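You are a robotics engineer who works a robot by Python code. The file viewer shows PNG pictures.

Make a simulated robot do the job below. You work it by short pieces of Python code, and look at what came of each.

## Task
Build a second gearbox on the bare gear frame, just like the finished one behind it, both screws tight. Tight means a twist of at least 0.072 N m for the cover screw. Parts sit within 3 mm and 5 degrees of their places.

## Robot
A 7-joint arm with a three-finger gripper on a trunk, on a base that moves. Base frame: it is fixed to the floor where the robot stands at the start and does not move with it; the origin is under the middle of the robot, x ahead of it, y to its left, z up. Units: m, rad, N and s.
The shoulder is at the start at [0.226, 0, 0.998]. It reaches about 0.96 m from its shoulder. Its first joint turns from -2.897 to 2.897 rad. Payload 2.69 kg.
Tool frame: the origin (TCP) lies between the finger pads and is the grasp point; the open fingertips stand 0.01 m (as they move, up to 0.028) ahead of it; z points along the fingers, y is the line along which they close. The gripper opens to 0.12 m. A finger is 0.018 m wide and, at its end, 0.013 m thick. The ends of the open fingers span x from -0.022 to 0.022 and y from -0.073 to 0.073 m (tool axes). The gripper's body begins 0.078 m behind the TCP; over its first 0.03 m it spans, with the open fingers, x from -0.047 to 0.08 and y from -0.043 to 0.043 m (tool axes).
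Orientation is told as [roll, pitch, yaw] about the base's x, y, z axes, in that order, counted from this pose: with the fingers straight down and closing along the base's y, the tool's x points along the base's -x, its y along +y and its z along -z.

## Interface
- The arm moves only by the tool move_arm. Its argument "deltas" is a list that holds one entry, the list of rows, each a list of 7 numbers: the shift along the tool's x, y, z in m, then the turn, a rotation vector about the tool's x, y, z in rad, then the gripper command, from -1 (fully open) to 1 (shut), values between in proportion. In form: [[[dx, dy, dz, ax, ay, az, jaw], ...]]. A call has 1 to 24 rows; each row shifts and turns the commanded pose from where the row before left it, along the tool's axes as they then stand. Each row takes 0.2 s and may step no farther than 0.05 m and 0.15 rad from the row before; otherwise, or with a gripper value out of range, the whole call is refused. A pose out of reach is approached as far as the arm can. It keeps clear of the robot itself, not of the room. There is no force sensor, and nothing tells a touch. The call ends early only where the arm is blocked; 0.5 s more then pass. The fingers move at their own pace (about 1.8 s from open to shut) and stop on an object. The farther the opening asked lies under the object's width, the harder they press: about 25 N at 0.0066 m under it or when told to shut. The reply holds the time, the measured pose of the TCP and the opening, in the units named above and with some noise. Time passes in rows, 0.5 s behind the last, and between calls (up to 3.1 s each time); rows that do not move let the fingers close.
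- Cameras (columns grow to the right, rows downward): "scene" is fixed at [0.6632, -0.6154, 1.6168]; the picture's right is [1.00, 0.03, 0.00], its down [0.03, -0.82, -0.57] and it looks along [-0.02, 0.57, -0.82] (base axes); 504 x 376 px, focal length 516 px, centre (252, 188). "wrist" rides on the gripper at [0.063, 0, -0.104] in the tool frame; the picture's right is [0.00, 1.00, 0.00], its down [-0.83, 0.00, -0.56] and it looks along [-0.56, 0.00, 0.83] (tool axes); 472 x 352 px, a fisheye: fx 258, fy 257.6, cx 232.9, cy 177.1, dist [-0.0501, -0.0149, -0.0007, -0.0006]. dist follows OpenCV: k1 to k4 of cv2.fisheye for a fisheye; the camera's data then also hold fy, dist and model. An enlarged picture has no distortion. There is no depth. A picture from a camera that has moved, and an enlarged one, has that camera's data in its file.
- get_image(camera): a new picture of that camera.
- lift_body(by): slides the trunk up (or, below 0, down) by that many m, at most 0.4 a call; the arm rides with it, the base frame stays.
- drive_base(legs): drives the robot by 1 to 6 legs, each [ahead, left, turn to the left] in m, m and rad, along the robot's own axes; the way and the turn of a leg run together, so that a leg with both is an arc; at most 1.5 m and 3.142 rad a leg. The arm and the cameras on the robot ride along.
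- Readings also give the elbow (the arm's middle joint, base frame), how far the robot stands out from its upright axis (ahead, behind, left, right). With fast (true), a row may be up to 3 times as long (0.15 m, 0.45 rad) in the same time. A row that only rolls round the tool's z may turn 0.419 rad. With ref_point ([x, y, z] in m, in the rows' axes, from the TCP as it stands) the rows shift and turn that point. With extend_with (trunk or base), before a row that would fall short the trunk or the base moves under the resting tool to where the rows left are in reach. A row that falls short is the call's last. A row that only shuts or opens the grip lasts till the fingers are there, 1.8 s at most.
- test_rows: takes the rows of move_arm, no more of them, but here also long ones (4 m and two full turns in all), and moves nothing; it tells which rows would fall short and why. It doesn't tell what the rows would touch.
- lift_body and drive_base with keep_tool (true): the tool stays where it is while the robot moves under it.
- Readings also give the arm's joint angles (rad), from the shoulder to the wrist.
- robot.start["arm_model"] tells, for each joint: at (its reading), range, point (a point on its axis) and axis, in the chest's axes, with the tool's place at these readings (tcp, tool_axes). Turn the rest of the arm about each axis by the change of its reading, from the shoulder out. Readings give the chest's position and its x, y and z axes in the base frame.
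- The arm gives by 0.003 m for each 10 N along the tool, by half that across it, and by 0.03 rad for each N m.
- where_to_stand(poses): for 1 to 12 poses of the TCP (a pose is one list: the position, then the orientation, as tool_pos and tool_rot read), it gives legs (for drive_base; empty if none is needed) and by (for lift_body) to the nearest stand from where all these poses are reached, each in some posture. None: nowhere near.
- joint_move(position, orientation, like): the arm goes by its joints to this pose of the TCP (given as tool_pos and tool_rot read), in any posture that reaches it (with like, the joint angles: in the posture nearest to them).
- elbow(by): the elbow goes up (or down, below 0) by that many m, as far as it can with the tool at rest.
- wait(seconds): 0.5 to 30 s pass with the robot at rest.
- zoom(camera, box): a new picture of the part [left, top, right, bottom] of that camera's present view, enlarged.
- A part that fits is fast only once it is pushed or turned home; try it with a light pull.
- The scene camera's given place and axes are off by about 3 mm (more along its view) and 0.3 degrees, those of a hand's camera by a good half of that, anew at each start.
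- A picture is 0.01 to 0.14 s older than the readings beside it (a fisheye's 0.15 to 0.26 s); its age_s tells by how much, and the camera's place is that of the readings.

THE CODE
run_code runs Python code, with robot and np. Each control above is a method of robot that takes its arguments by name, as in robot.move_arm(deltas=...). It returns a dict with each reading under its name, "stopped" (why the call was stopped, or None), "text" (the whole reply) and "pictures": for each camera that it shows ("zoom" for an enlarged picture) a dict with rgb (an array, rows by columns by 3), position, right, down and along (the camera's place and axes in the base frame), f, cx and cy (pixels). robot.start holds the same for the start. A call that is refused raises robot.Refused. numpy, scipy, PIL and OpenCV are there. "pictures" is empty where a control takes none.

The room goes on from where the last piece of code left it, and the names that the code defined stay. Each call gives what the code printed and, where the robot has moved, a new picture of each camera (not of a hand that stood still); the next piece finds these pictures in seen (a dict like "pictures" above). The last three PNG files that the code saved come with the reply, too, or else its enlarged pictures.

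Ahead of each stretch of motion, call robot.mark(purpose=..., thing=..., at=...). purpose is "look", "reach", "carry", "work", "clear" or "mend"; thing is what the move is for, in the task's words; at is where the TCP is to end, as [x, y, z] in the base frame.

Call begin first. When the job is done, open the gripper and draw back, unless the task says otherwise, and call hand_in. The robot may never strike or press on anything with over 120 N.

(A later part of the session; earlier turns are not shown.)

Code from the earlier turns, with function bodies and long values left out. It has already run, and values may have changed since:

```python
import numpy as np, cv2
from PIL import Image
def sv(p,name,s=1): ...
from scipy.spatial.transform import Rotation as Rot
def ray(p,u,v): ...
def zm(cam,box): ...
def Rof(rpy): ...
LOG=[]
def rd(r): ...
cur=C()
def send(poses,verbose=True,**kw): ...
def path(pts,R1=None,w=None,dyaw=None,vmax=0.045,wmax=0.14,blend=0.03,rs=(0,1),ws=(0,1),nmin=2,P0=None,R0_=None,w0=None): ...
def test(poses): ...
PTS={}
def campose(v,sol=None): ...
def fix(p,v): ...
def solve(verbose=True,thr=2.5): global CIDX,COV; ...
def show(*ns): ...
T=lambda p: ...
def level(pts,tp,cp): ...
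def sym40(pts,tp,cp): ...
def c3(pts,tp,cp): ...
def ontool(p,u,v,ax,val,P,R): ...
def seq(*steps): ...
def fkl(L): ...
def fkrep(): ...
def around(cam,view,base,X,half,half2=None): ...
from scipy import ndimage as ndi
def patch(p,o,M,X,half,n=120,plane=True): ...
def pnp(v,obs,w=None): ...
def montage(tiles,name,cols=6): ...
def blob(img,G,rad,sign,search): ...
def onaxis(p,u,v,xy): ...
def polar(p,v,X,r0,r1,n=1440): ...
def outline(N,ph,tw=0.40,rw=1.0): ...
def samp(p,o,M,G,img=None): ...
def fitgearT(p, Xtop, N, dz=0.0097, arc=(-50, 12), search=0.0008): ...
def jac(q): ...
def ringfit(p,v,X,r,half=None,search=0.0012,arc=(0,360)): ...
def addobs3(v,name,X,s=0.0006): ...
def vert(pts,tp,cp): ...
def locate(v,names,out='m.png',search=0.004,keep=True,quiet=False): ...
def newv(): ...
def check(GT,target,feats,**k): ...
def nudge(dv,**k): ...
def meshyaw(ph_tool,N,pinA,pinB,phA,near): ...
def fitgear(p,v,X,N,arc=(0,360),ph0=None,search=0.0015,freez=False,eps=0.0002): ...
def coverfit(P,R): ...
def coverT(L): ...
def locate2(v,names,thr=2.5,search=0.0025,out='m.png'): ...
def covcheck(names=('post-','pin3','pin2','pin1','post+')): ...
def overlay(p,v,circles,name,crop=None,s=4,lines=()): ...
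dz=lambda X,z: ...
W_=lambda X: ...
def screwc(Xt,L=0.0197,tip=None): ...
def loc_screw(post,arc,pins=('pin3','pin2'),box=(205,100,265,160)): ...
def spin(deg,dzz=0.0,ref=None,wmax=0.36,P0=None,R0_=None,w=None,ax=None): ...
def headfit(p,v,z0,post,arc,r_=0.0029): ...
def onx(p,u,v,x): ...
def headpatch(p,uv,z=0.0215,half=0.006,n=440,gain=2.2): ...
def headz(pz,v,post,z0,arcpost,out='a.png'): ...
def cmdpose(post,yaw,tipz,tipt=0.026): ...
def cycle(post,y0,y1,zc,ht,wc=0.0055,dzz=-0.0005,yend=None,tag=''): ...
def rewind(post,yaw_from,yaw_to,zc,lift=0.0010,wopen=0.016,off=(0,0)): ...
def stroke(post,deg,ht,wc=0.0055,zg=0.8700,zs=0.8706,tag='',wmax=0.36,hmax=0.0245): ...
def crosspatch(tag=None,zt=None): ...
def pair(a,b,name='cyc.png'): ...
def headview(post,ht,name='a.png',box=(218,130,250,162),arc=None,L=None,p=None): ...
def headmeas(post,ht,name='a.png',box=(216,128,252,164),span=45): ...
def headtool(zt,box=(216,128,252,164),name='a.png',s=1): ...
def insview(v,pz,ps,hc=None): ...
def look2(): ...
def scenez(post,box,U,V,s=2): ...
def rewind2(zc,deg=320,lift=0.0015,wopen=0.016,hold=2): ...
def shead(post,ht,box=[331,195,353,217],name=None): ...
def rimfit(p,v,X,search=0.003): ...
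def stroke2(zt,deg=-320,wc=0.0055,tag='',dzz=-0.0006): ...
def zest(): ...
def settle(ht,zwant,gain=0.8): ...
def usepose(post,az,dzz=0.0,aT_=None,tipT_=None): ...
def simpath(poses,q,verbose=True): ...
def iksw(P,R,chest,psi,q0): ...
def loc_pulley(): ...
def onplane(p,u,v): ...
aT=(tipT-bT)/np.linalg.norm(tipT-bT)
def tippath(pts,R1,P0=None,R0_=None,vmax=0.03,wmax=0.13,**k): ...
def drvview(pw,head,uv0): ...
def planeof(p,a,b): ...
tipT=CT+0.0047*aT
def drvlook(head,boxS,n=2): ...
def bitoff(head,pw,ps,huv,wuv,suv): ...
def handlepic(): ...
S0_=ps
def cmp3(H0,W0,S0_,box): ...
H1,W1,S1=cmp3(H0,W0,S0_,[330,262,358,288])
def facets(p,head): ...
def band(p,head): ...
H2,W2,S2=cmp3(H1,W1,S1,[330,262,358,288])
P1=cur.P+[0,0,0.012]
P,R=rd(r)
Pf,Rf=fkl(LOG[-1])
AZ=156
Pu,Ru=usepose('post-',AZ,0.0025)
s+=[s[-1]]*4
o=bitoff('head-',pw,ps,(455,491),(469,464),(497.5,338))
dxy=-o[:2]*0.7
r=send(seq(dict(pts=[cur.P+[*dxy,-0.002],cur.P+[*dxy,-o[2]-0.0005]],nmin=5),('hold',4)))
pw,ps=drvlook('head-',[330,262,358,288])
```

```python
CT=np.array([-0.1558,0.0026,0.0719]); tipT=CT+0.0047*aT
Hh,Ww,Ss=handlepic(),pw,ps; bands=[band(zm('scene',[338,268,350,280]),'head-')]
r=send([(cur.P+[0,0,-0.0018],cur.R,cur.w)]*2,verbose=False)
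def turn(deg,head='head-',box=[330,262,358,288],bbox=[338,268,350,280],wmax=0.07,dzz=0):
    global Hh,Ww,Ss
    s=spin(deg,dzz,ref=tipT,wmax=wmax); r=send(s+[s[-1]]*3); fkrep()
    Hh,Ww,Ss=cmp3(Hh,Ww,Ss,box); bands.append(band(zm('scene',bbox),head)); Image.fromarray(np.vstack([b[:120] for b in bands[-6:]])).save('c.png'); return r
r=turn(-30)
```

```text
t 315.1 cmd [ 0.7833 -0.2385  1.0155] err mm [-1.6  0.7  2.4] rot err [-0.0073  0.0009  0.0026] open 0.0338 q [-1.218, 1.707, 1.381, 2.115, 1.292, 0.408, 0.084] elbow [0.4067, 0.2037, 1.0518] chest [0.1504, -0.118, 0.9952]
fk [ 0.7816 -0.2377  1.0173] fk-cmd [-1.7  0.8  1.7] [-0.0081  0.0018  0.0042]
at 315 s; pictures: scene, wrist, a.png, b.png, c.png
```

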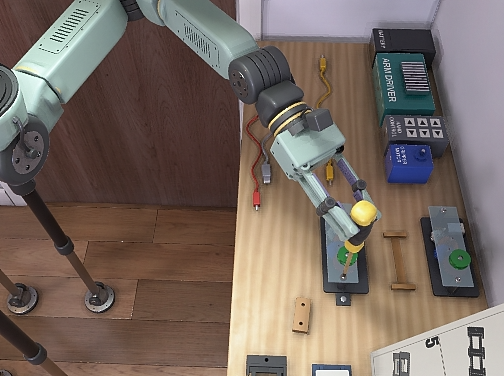

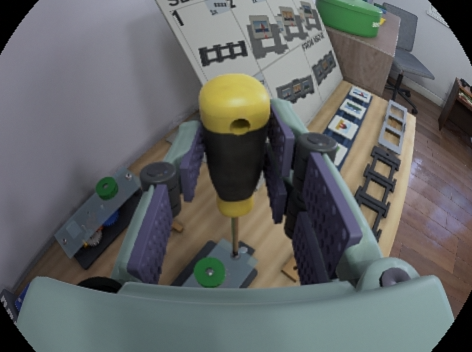

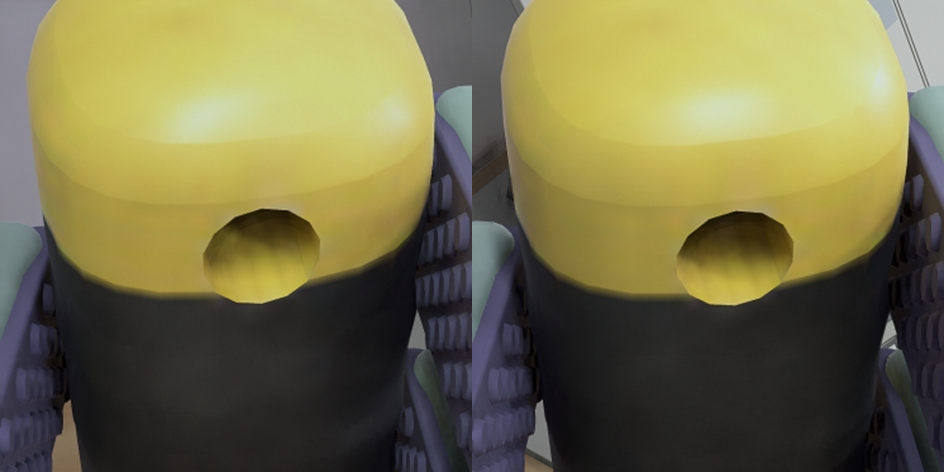

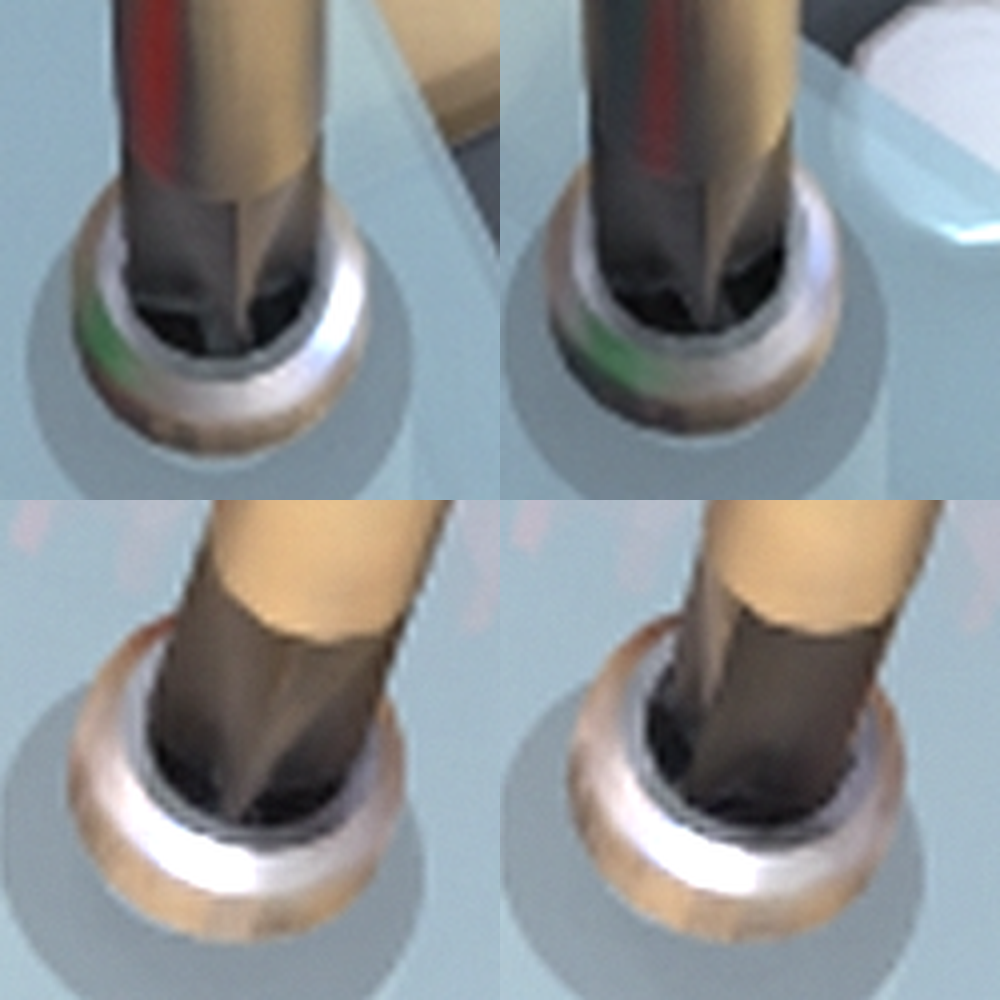

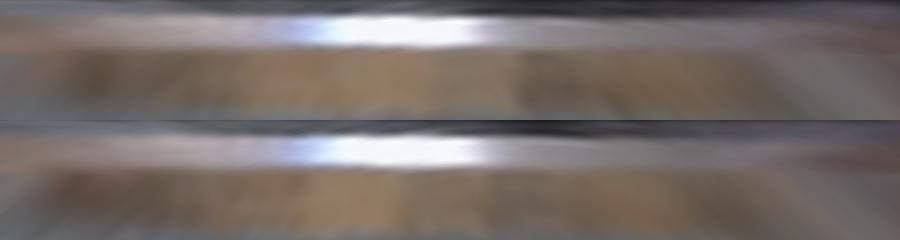

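```python
r=turn(-30,dzz=-0.0003)
```

```text
t 317.8 cmd [ 0.7922 -0.2344  1.0152] err mm [-0.8  3.   4.5] rot err [-0.0018  0.0018  0.0077] open 0.0338 q [-0.956, 1.389, 1.145, 1.674, 0.831, 1.101, 0.862] elbow [0.4825, 0.1594, 0.9443] chest [0.1503, -0.118, 0.9952]
fk [ 0.79   -0.2332  1.0178] fk-cmd [-2.2  1.2  2.6] [-0.0018  0.0003  0.0065]
at 318 s; pictures: scene, wrist, a.png, b.png, c.png
```

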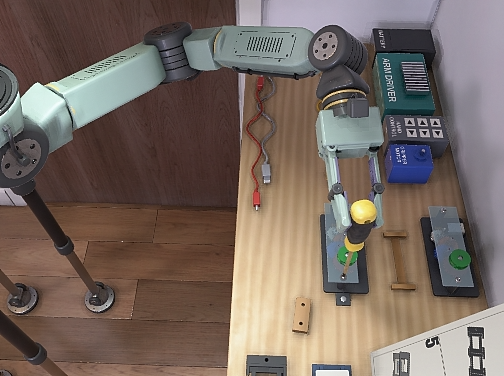

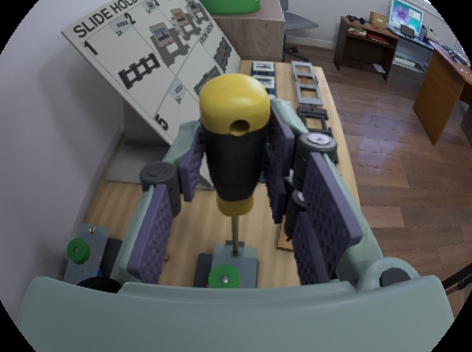

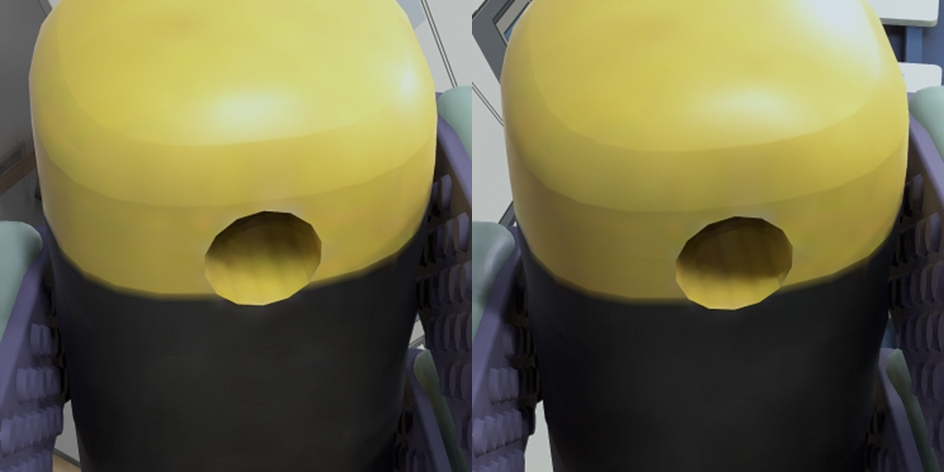

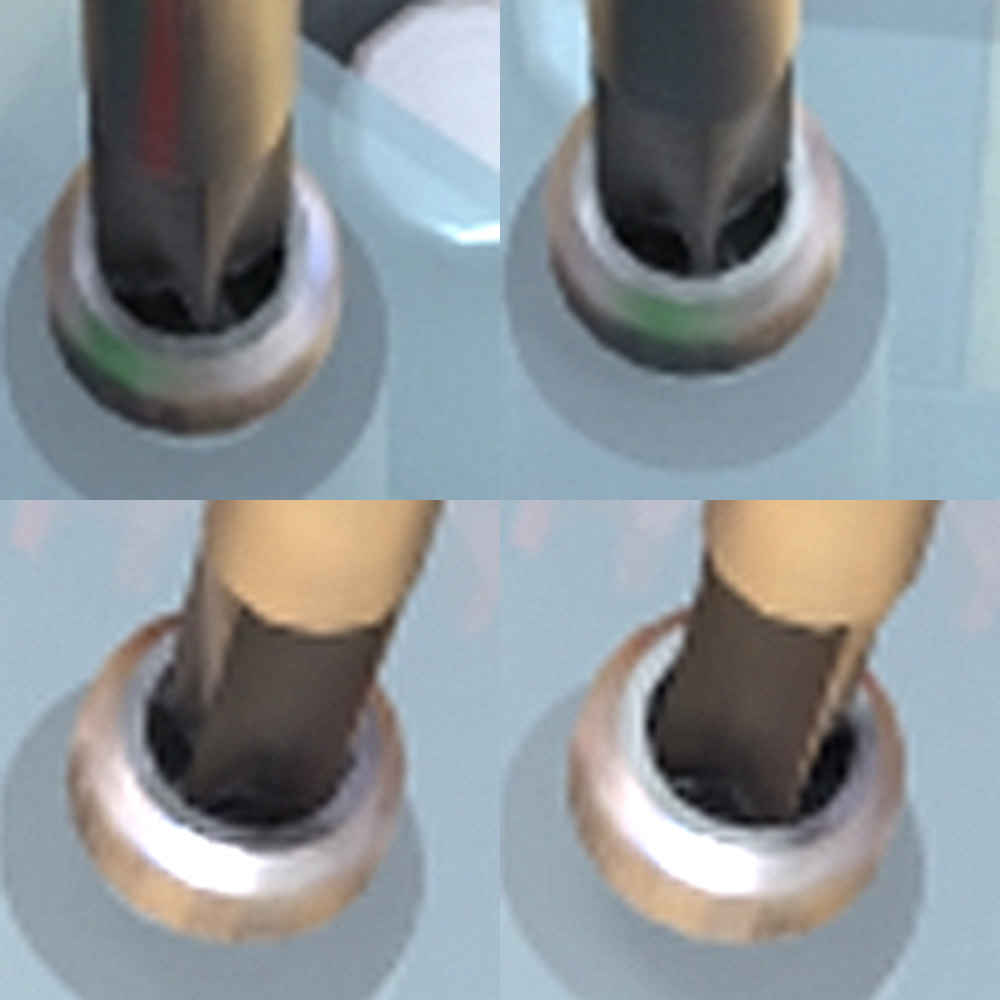

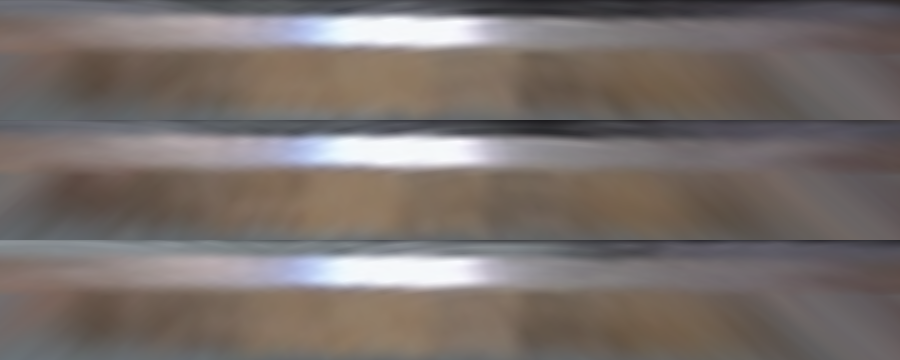

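```python
r=turn(-30,dzz=0)
```

```text
t 320.5 cmd [ 0.8019 -0.2354  1.0152] err mm [-1.2 -0.2  3.8] rot err [ 0.0048 -0.0001  0.0004] open 0.0338 q [-0.606, 1.463, 1.079, 1.084, 0.639, 1.721, 1.248] elbow [0.5641, 0.0639, 0.9759] chest [0.1503, -0.118, 0.9952]
fk [ 0.8002 -0.2351  1.0179] fk-cmd [-1.7  0.2  2.6] [ 0.0051 -0.0004  0.0034]
at 321 s; pictures: scene, wrist, a.png, b.png, c.png
```

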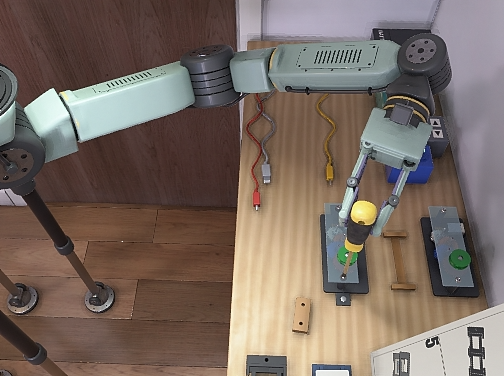

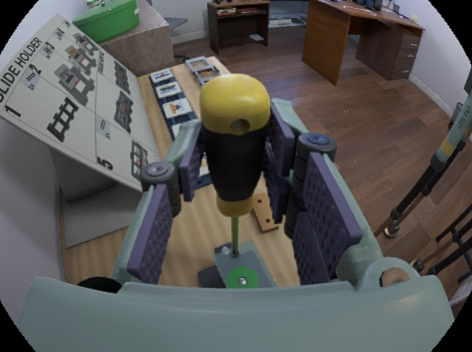

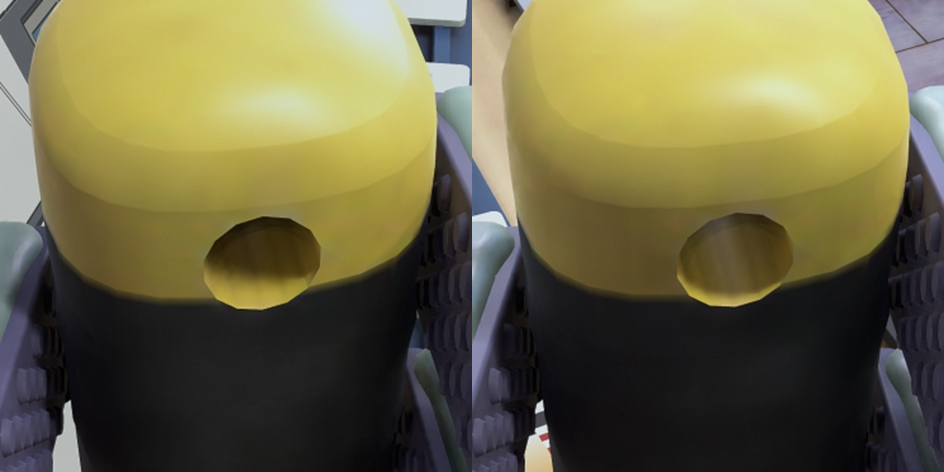

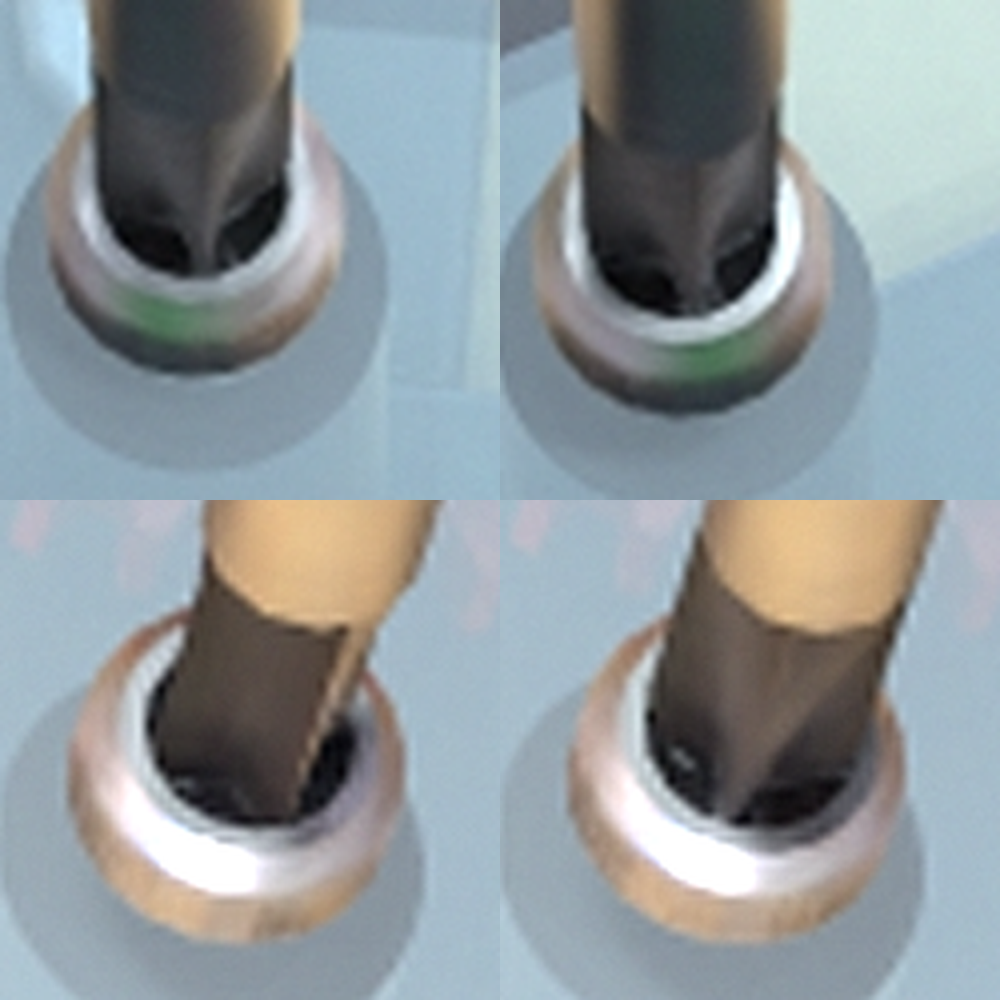

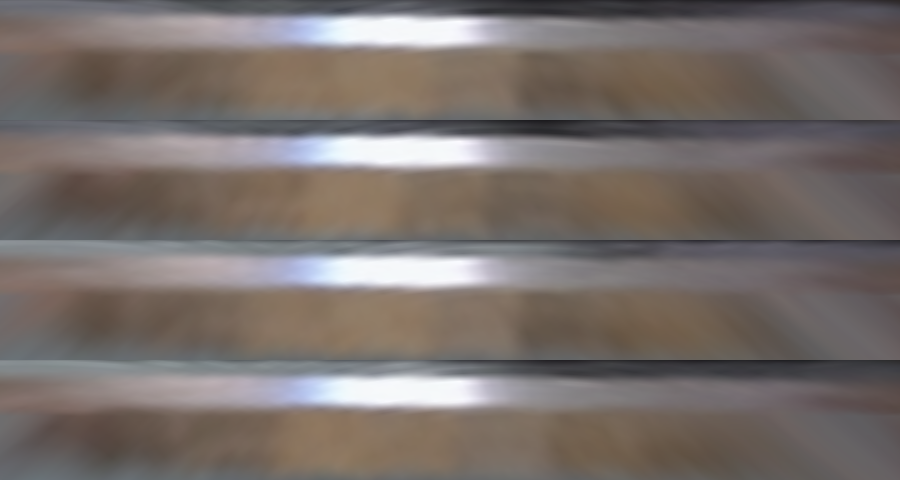

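```python
def prof(p,head):
    o,M=campose('S'); a=np.radians(np.linspace(215,300,120)); zz=np.linspace(0.0015,-0.0065,400)
    G=PTS[head]+np.stack([0.00455*np.cos(a)+0*zz[:,None],0.00455*np.sin(a)+0*zz[:,None],zz[:,None]+0*a],-1); return zz,samp(p,o,M,G).mean(1)
def edges(p,head):
    zz,c=prof(p,head); g=np.linalg.norm(ndi.gaussian_filter1d(c,6,axis=0,order=1),axis=1); out=[]
    for lo_,hi_ in [(-0.0024,-0.0010),(-0.0048,-0.0030)]:
        m=(zz>lo_)&(zz<hi_); w=np.clip(g[m]-0.5*g[m].max(),0,None); out.append((zz[m]*w).sum()/w.sum()*1e3)
    return np.round(out,3)
now=[zm('scene',[330,262,358,288]) for i in range(3)]
for n,p in [('before',S0_),('5',S1),('12',S2),('96',Ss)]+[('96',p) for p in now]: print(n,edges(p,'head-'))
A=S0_['rgb'].astype(float); B=now[0]['rgb'].astype(float); B*=A[250:,:].mean()/B[250:,:].mean()
Image.fromarray(np.clip(128+(B-A)*4,0,255).astype(np.uint8)).resize((1008,752)).save('a.png')
sv(zm('scene',[447,265,475,291]),'b.png',2)
```

```text
before [-1.106 -4.043]
5 [-1.107 -4.106]
12 [-1.105 -4.075]
96 [-1.117 -4.088]
96 [-1.117 -4.086]
96 [-1.118 -4.087]
96 [-1.119 -4.084]
at 321 s; pictures: a.png, b.png
```

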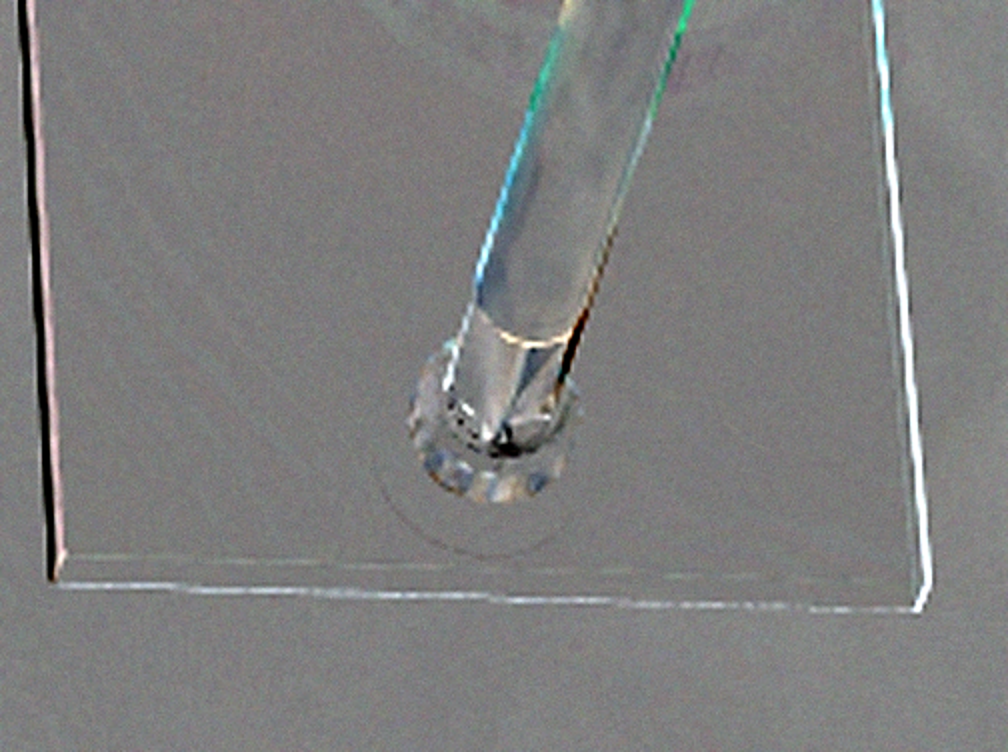

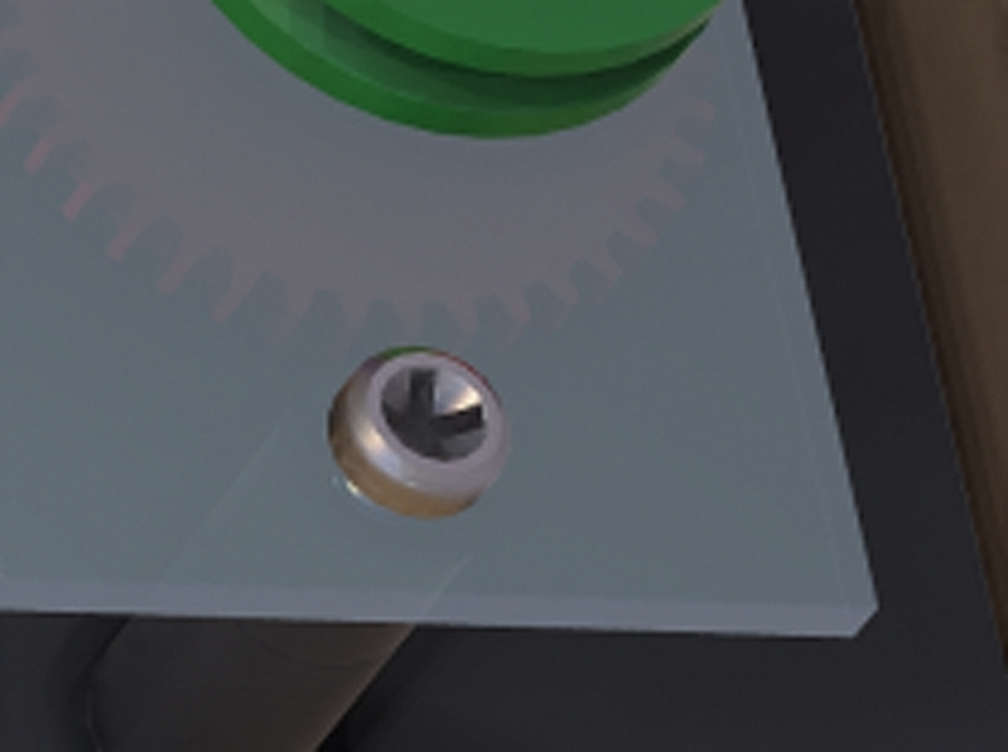

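```python
def edgex(p,row,u0,u1):
    g=p['rgb'][row-10:row+10].astype(float).mean((0,2)); gr=np.abs(np.gradient(g))[u0:u1]; w=np.clip(gr-0.4*gr.max(),0,None); return round(float((np.arange(u0,u1)*w).sum()/w.sum()),2)
for n,p in [('before',S0_),('5',S1),('12',S2),('reseated',ps),('96',Ss)]: print(n,edgex(p,230,440,475),edgex(p,230,10,35))
sv(zm('scene',[322,200,372,250]),'a.png',2.4)
sv(zm('scene',[420,203,470,253]),'b.png',2.4)
```

```text
before 457.42 21.31
5 457.38 21.27
12 457.44 21.29
reseated 457.36 21.23
96 459.69 23.79
at 321 s; pictures: a.png, b.png
```

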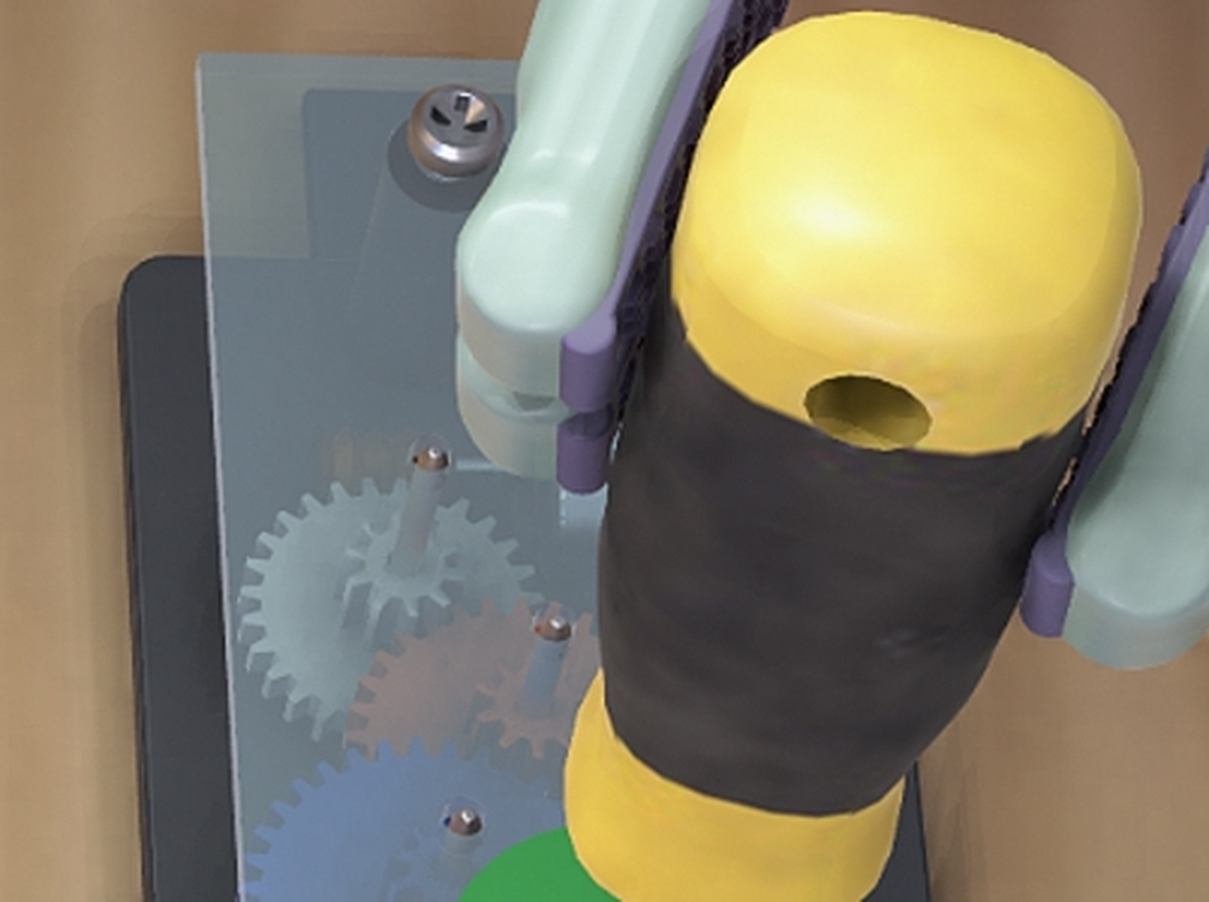

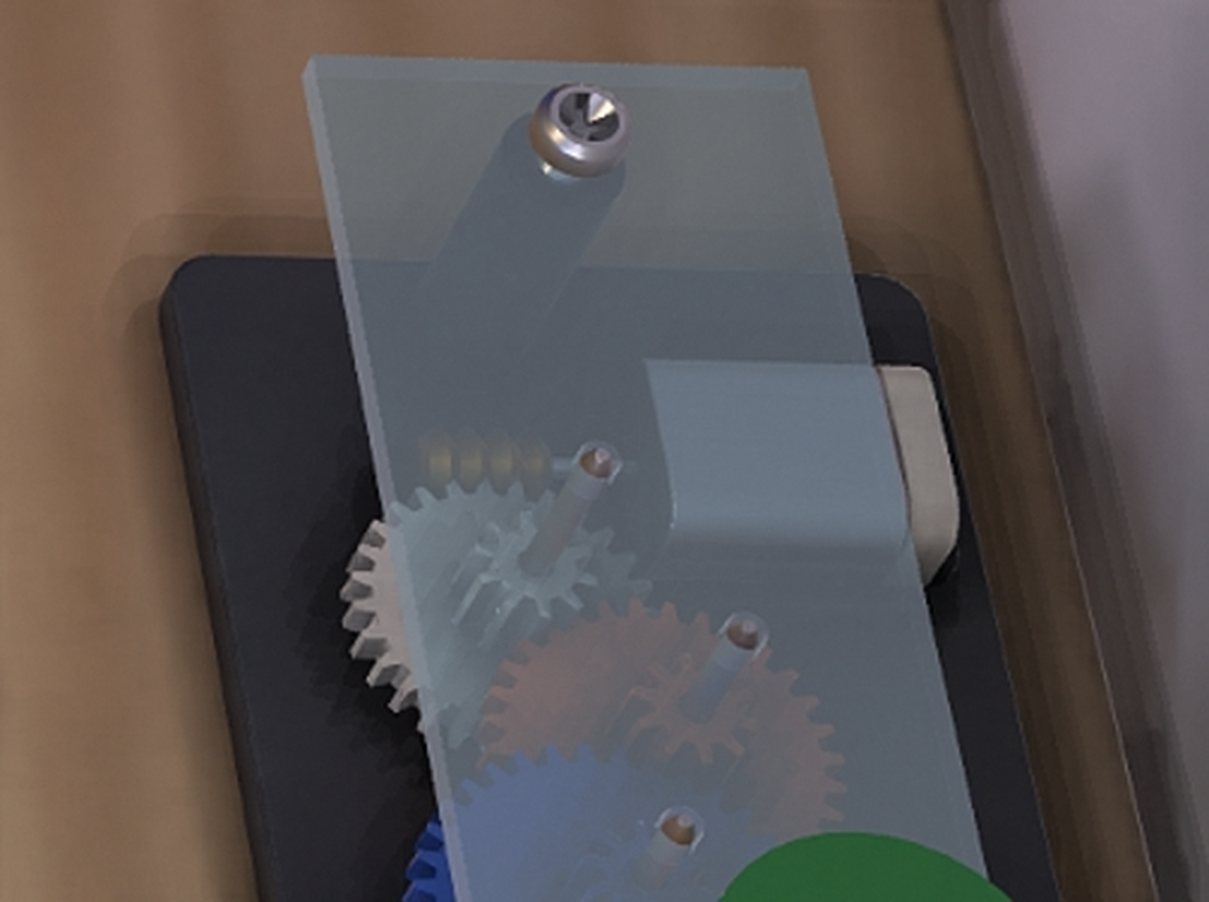

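```python
def retip(uv):
    """the bit's corners in the hand, from their place in the wrist zoom, at the old distance from the camera"""
    global CT,tipT,aT
    oT,MT=campose('T'); o,dd=ray(fix(Ww,'T'),uv[0]/2,uv[1]/2); g=CT-aT*0.172
    k=min(np.linspace(0.24,0.32,801),key=lambda k:abs(np.linalg.norm(o+dd*k-g)-0.172)); CT=o+dd*k; aT=(CT-g)/np.linalg.norm(CT-g); tipT=CT+0.0047*aT; print('CT',CT,'aT',aT)
P1=cur.P+[0,0,0.011]; s0=path([P1],nmin=2,vmax=0.007)
retip((452,452))
AZ=161; Pu,Ru=usepose('post-',AZ,0.0025); Pu=Pu+[0.001,-0.0008,-0.0012]
s=tippath([Pu+Ru@tipT+[0,0,0.004],Pu+Ru@tipT],Ru,P0=P1,R0_=cur.R,vmax=0.008,wmax=0.14,rs=(0,0.9),blend=0.004); s=s0+s+[s[-1]]*4
robot.mark(purpose='work',thing='cover screw 1',at=usepose('post-',AZ,-0.004)[0].tolist())
test(s); r=send(s); fkrep()
pw,ps=drvlook('head-',[330,262,358,288])
```

```text
CT [-0.1555  0.0014  0.0728] aT [-0.9465  0.0159  0.3222]
21 every row is in reach
t 325.0 cmd [ 0.7772 -0.2501  1.0248] err mm [-0.7  2.   0.2] rot err [ 0.0001 -0.003   0.0006] open 0.0338 q [-1.037, 1.777, 1.312, 2.37, 2.423, 1.07, -1.332] elbow [0.4546, 0.1681, 1.0789] chest [0.1508, -0.1181, 0.9955]
fk [ 0.7761 -0.2489  1.0241] fk-cmd [-1.1  1.1 -0.7] [ 0.0007 -0.0023  0.0003]
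at 325 s; pictures: scene, wrist, a.png, b.png
```

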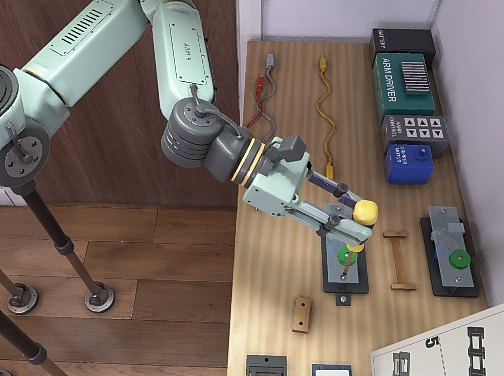

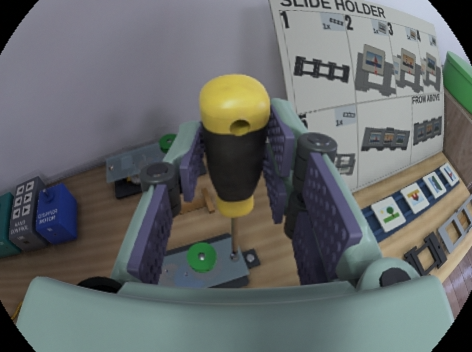

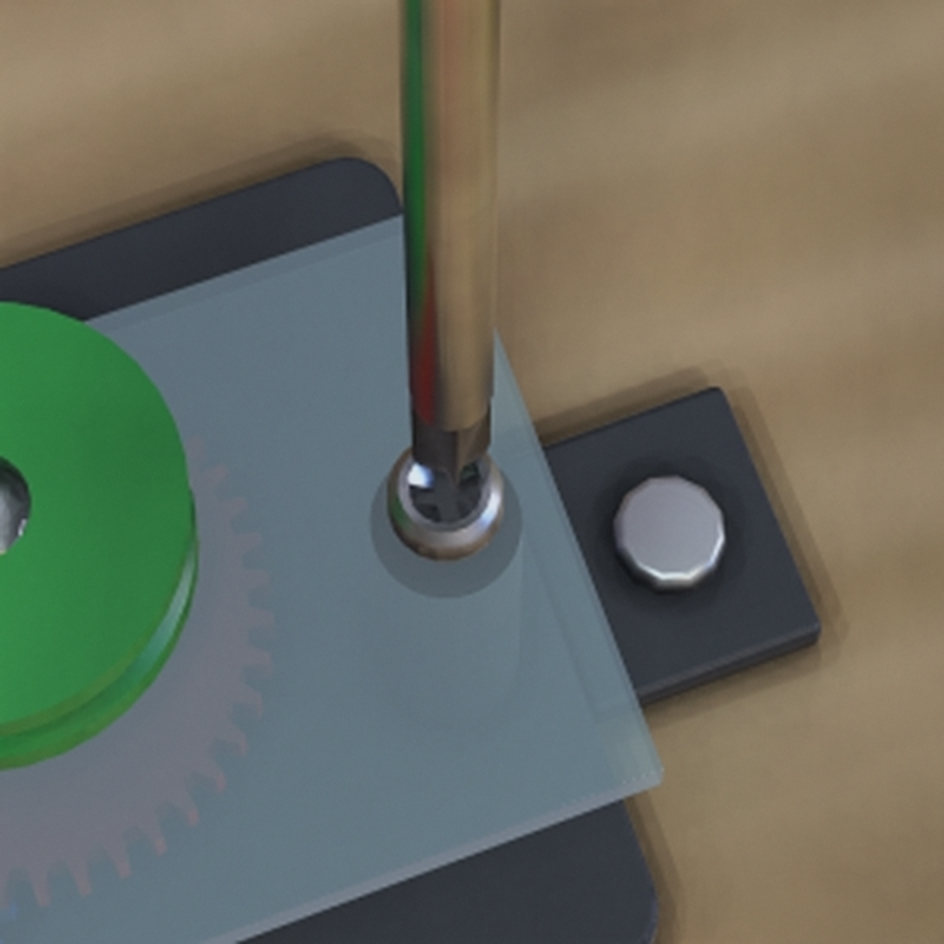

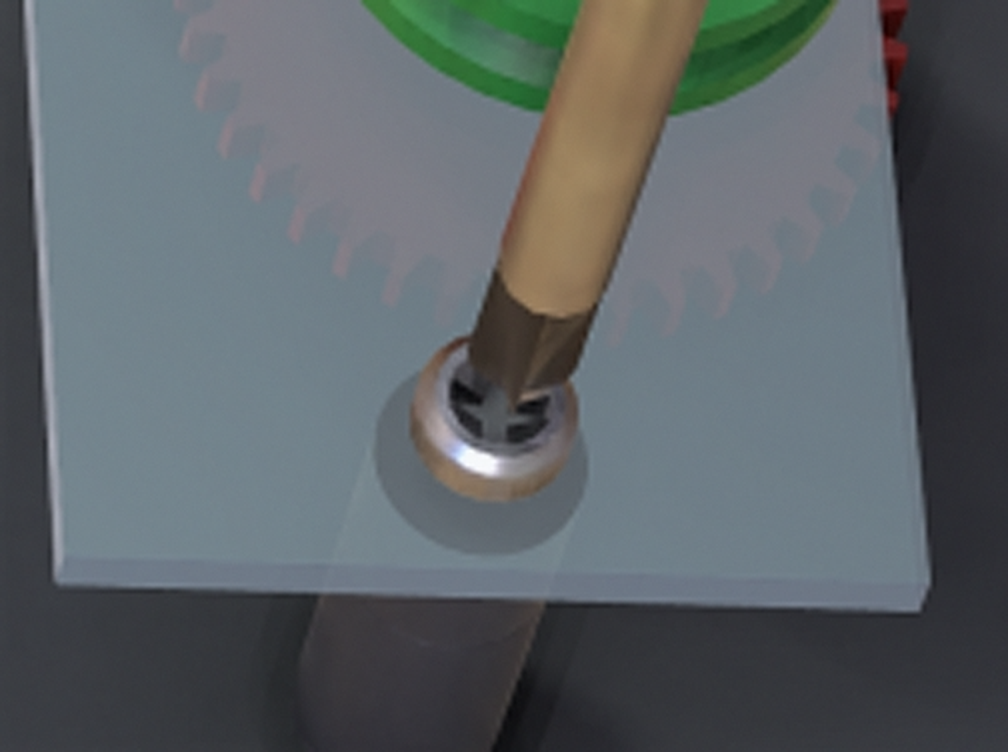

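```python
o=bitoff('head-',pw,ps,(445,488),(450.5,454),(522.5,364.5))
dxy=-o[:2]*0.7
r=send(seq(dict(pts=[cur.P+[*dxy,-0.002],cur.P+[*dxy,-o[2]-0.0022]],nmin=5),('hold',3))); fkrep()
Hh=handlepic(); Ww,Ss=drvlook('head-',[330,262,358,288]); bands.append(band(zm('scene',[338,268,350,280]),'head-'))
r=turn(-32)
```

```text
view shift [-0.3 -1.7  0. ] 0.54
corners off mm [ 0.39 -0.66  5.45] [0.0, 0.0] tool [-0.1559  0.0012  0.073 ] | by hand pose [ 0.31 -0.79  5.87] scene head [500. 395.]
t 326.7 cmd [ 0.7769 -0.2496  1.0171] err mm [0.4 1.9 3.6] rot err [ 0.002  -0.0016 -0.0026] open 0.0338 q [-1.037, 1.78, 1.326, 2.372, 2.435, 1.063, -1.342] elbow [0.4546, 0.1681, 1.0789] chest [0.1527, -0.1188, 0.9953]
fk [ 0.7783 -0.2502  1.0198] fk-cmd [ 1.4 -0.6  2.7] [ 0.0017 -0.0017 -0.0017]
t 329.4 cmd [ 0.7823 -0.2407  1.0171] err mm [-0.3  1.2  2.5] rot err [-0.004   0.0008  0.0048] open 0.0331 q [-1.227, 1.78, 1.398, 2.145, 1.435, 0.358, -0.126] elbow [0.4028, 0.2014, 1.0754] chest [0.1516, -0.1178, 0.9947]
fk [ 0.7831 -0.2393  1.0198] fk-cmd [0.8 1.5 2.6] [-0.0027  0.0001  0.0057]
at 329 s; pictures: scene, wrist, a.png, b.png, c.png
```

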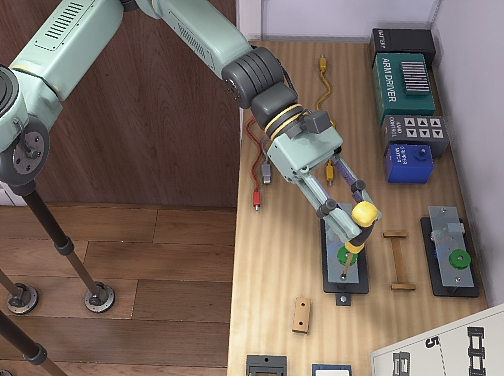

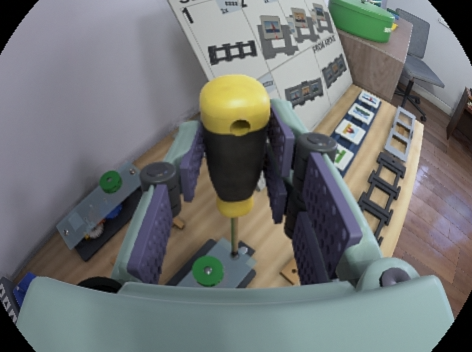

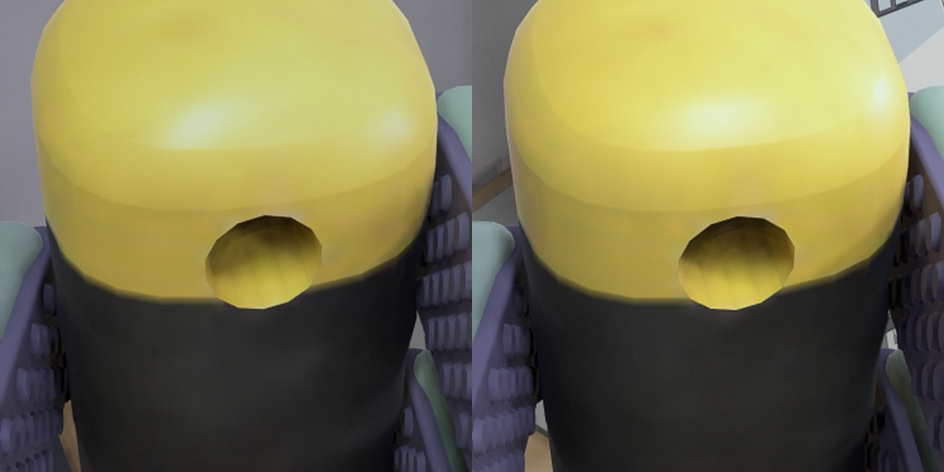

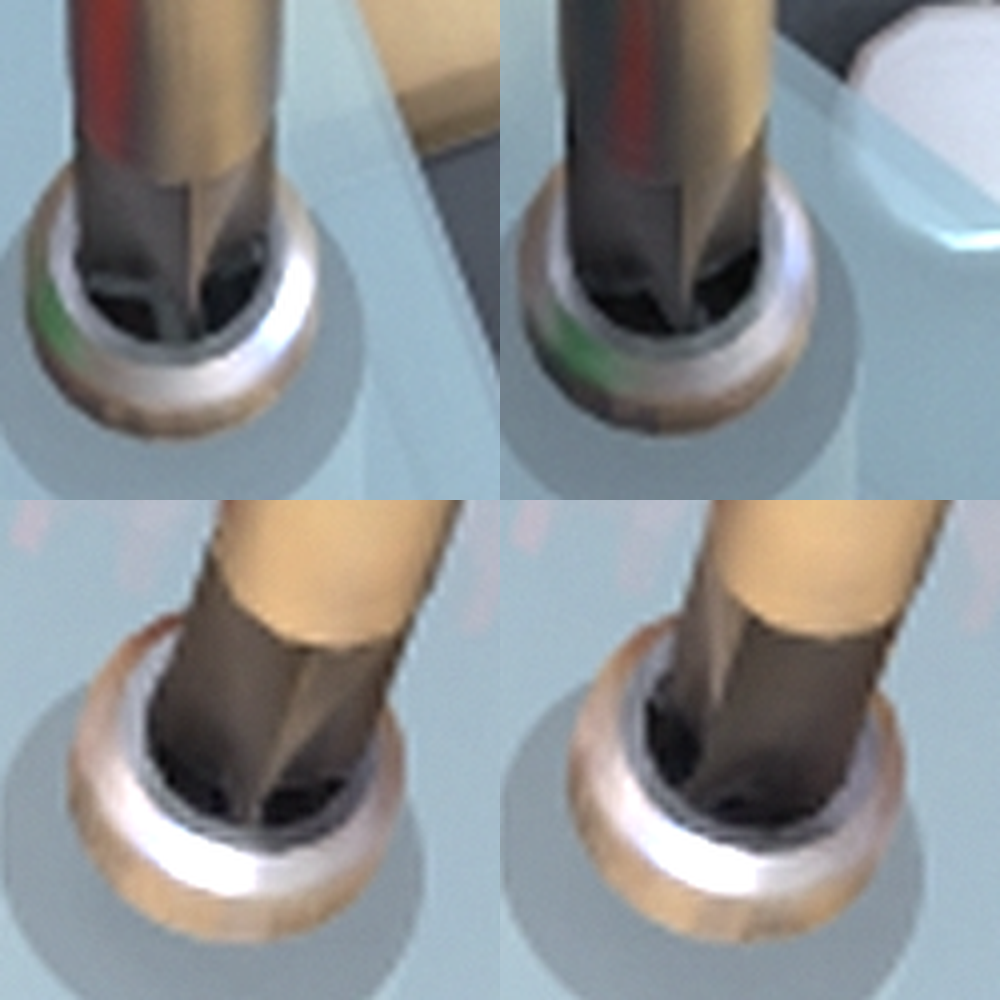

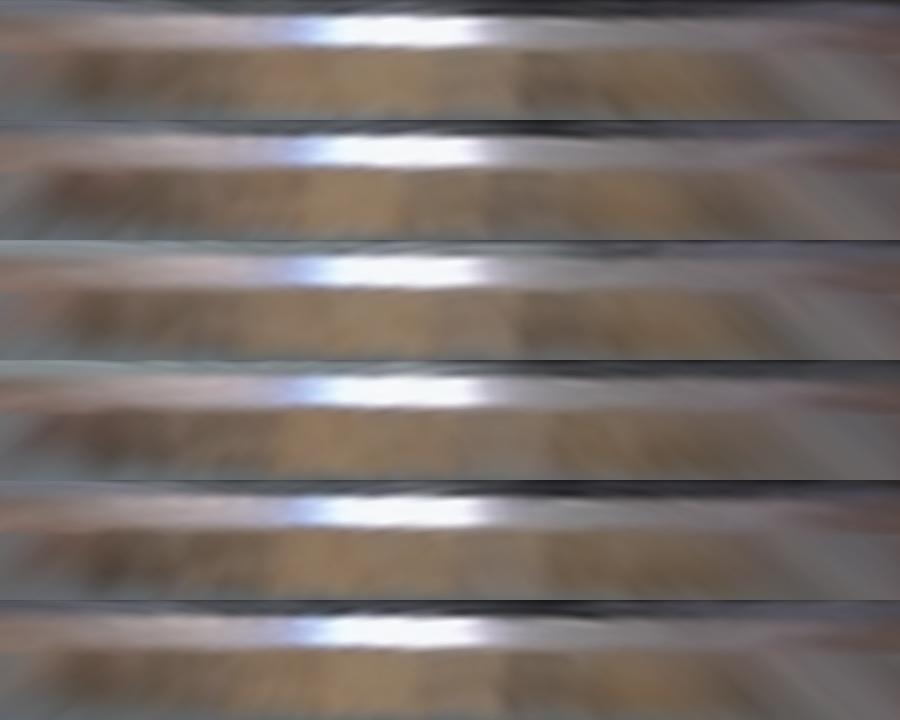

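```python
r=turn(-30,dzz=-0.0005); print(edges(Ss,'head-'),edgex(Ss,230,440,475))
```

```text
t 332.2 cmd [ 0.7909 -0.2362  1.0166] err mm [1.8 1.  2. ] rot err [-0.0037  0.0078  0.0063] open 0.0331 q [-0.97, 1.395, 1.148, 1.71, 0.867, 1.054, 0.792] elbow [0.4769, 0.1588, 0.9472] chest [0.1515, -0.1177, 0.9947]
fk [ 0.7922 -0.2354  1.0196] fk-cmd [1.3 0.8 3. ] [-0.0046  0.0092  0.0029]
[-1.122 -4.109] 460.97
at 332 s; pictures: scene, wrist, a.png, b.png, c.png
```

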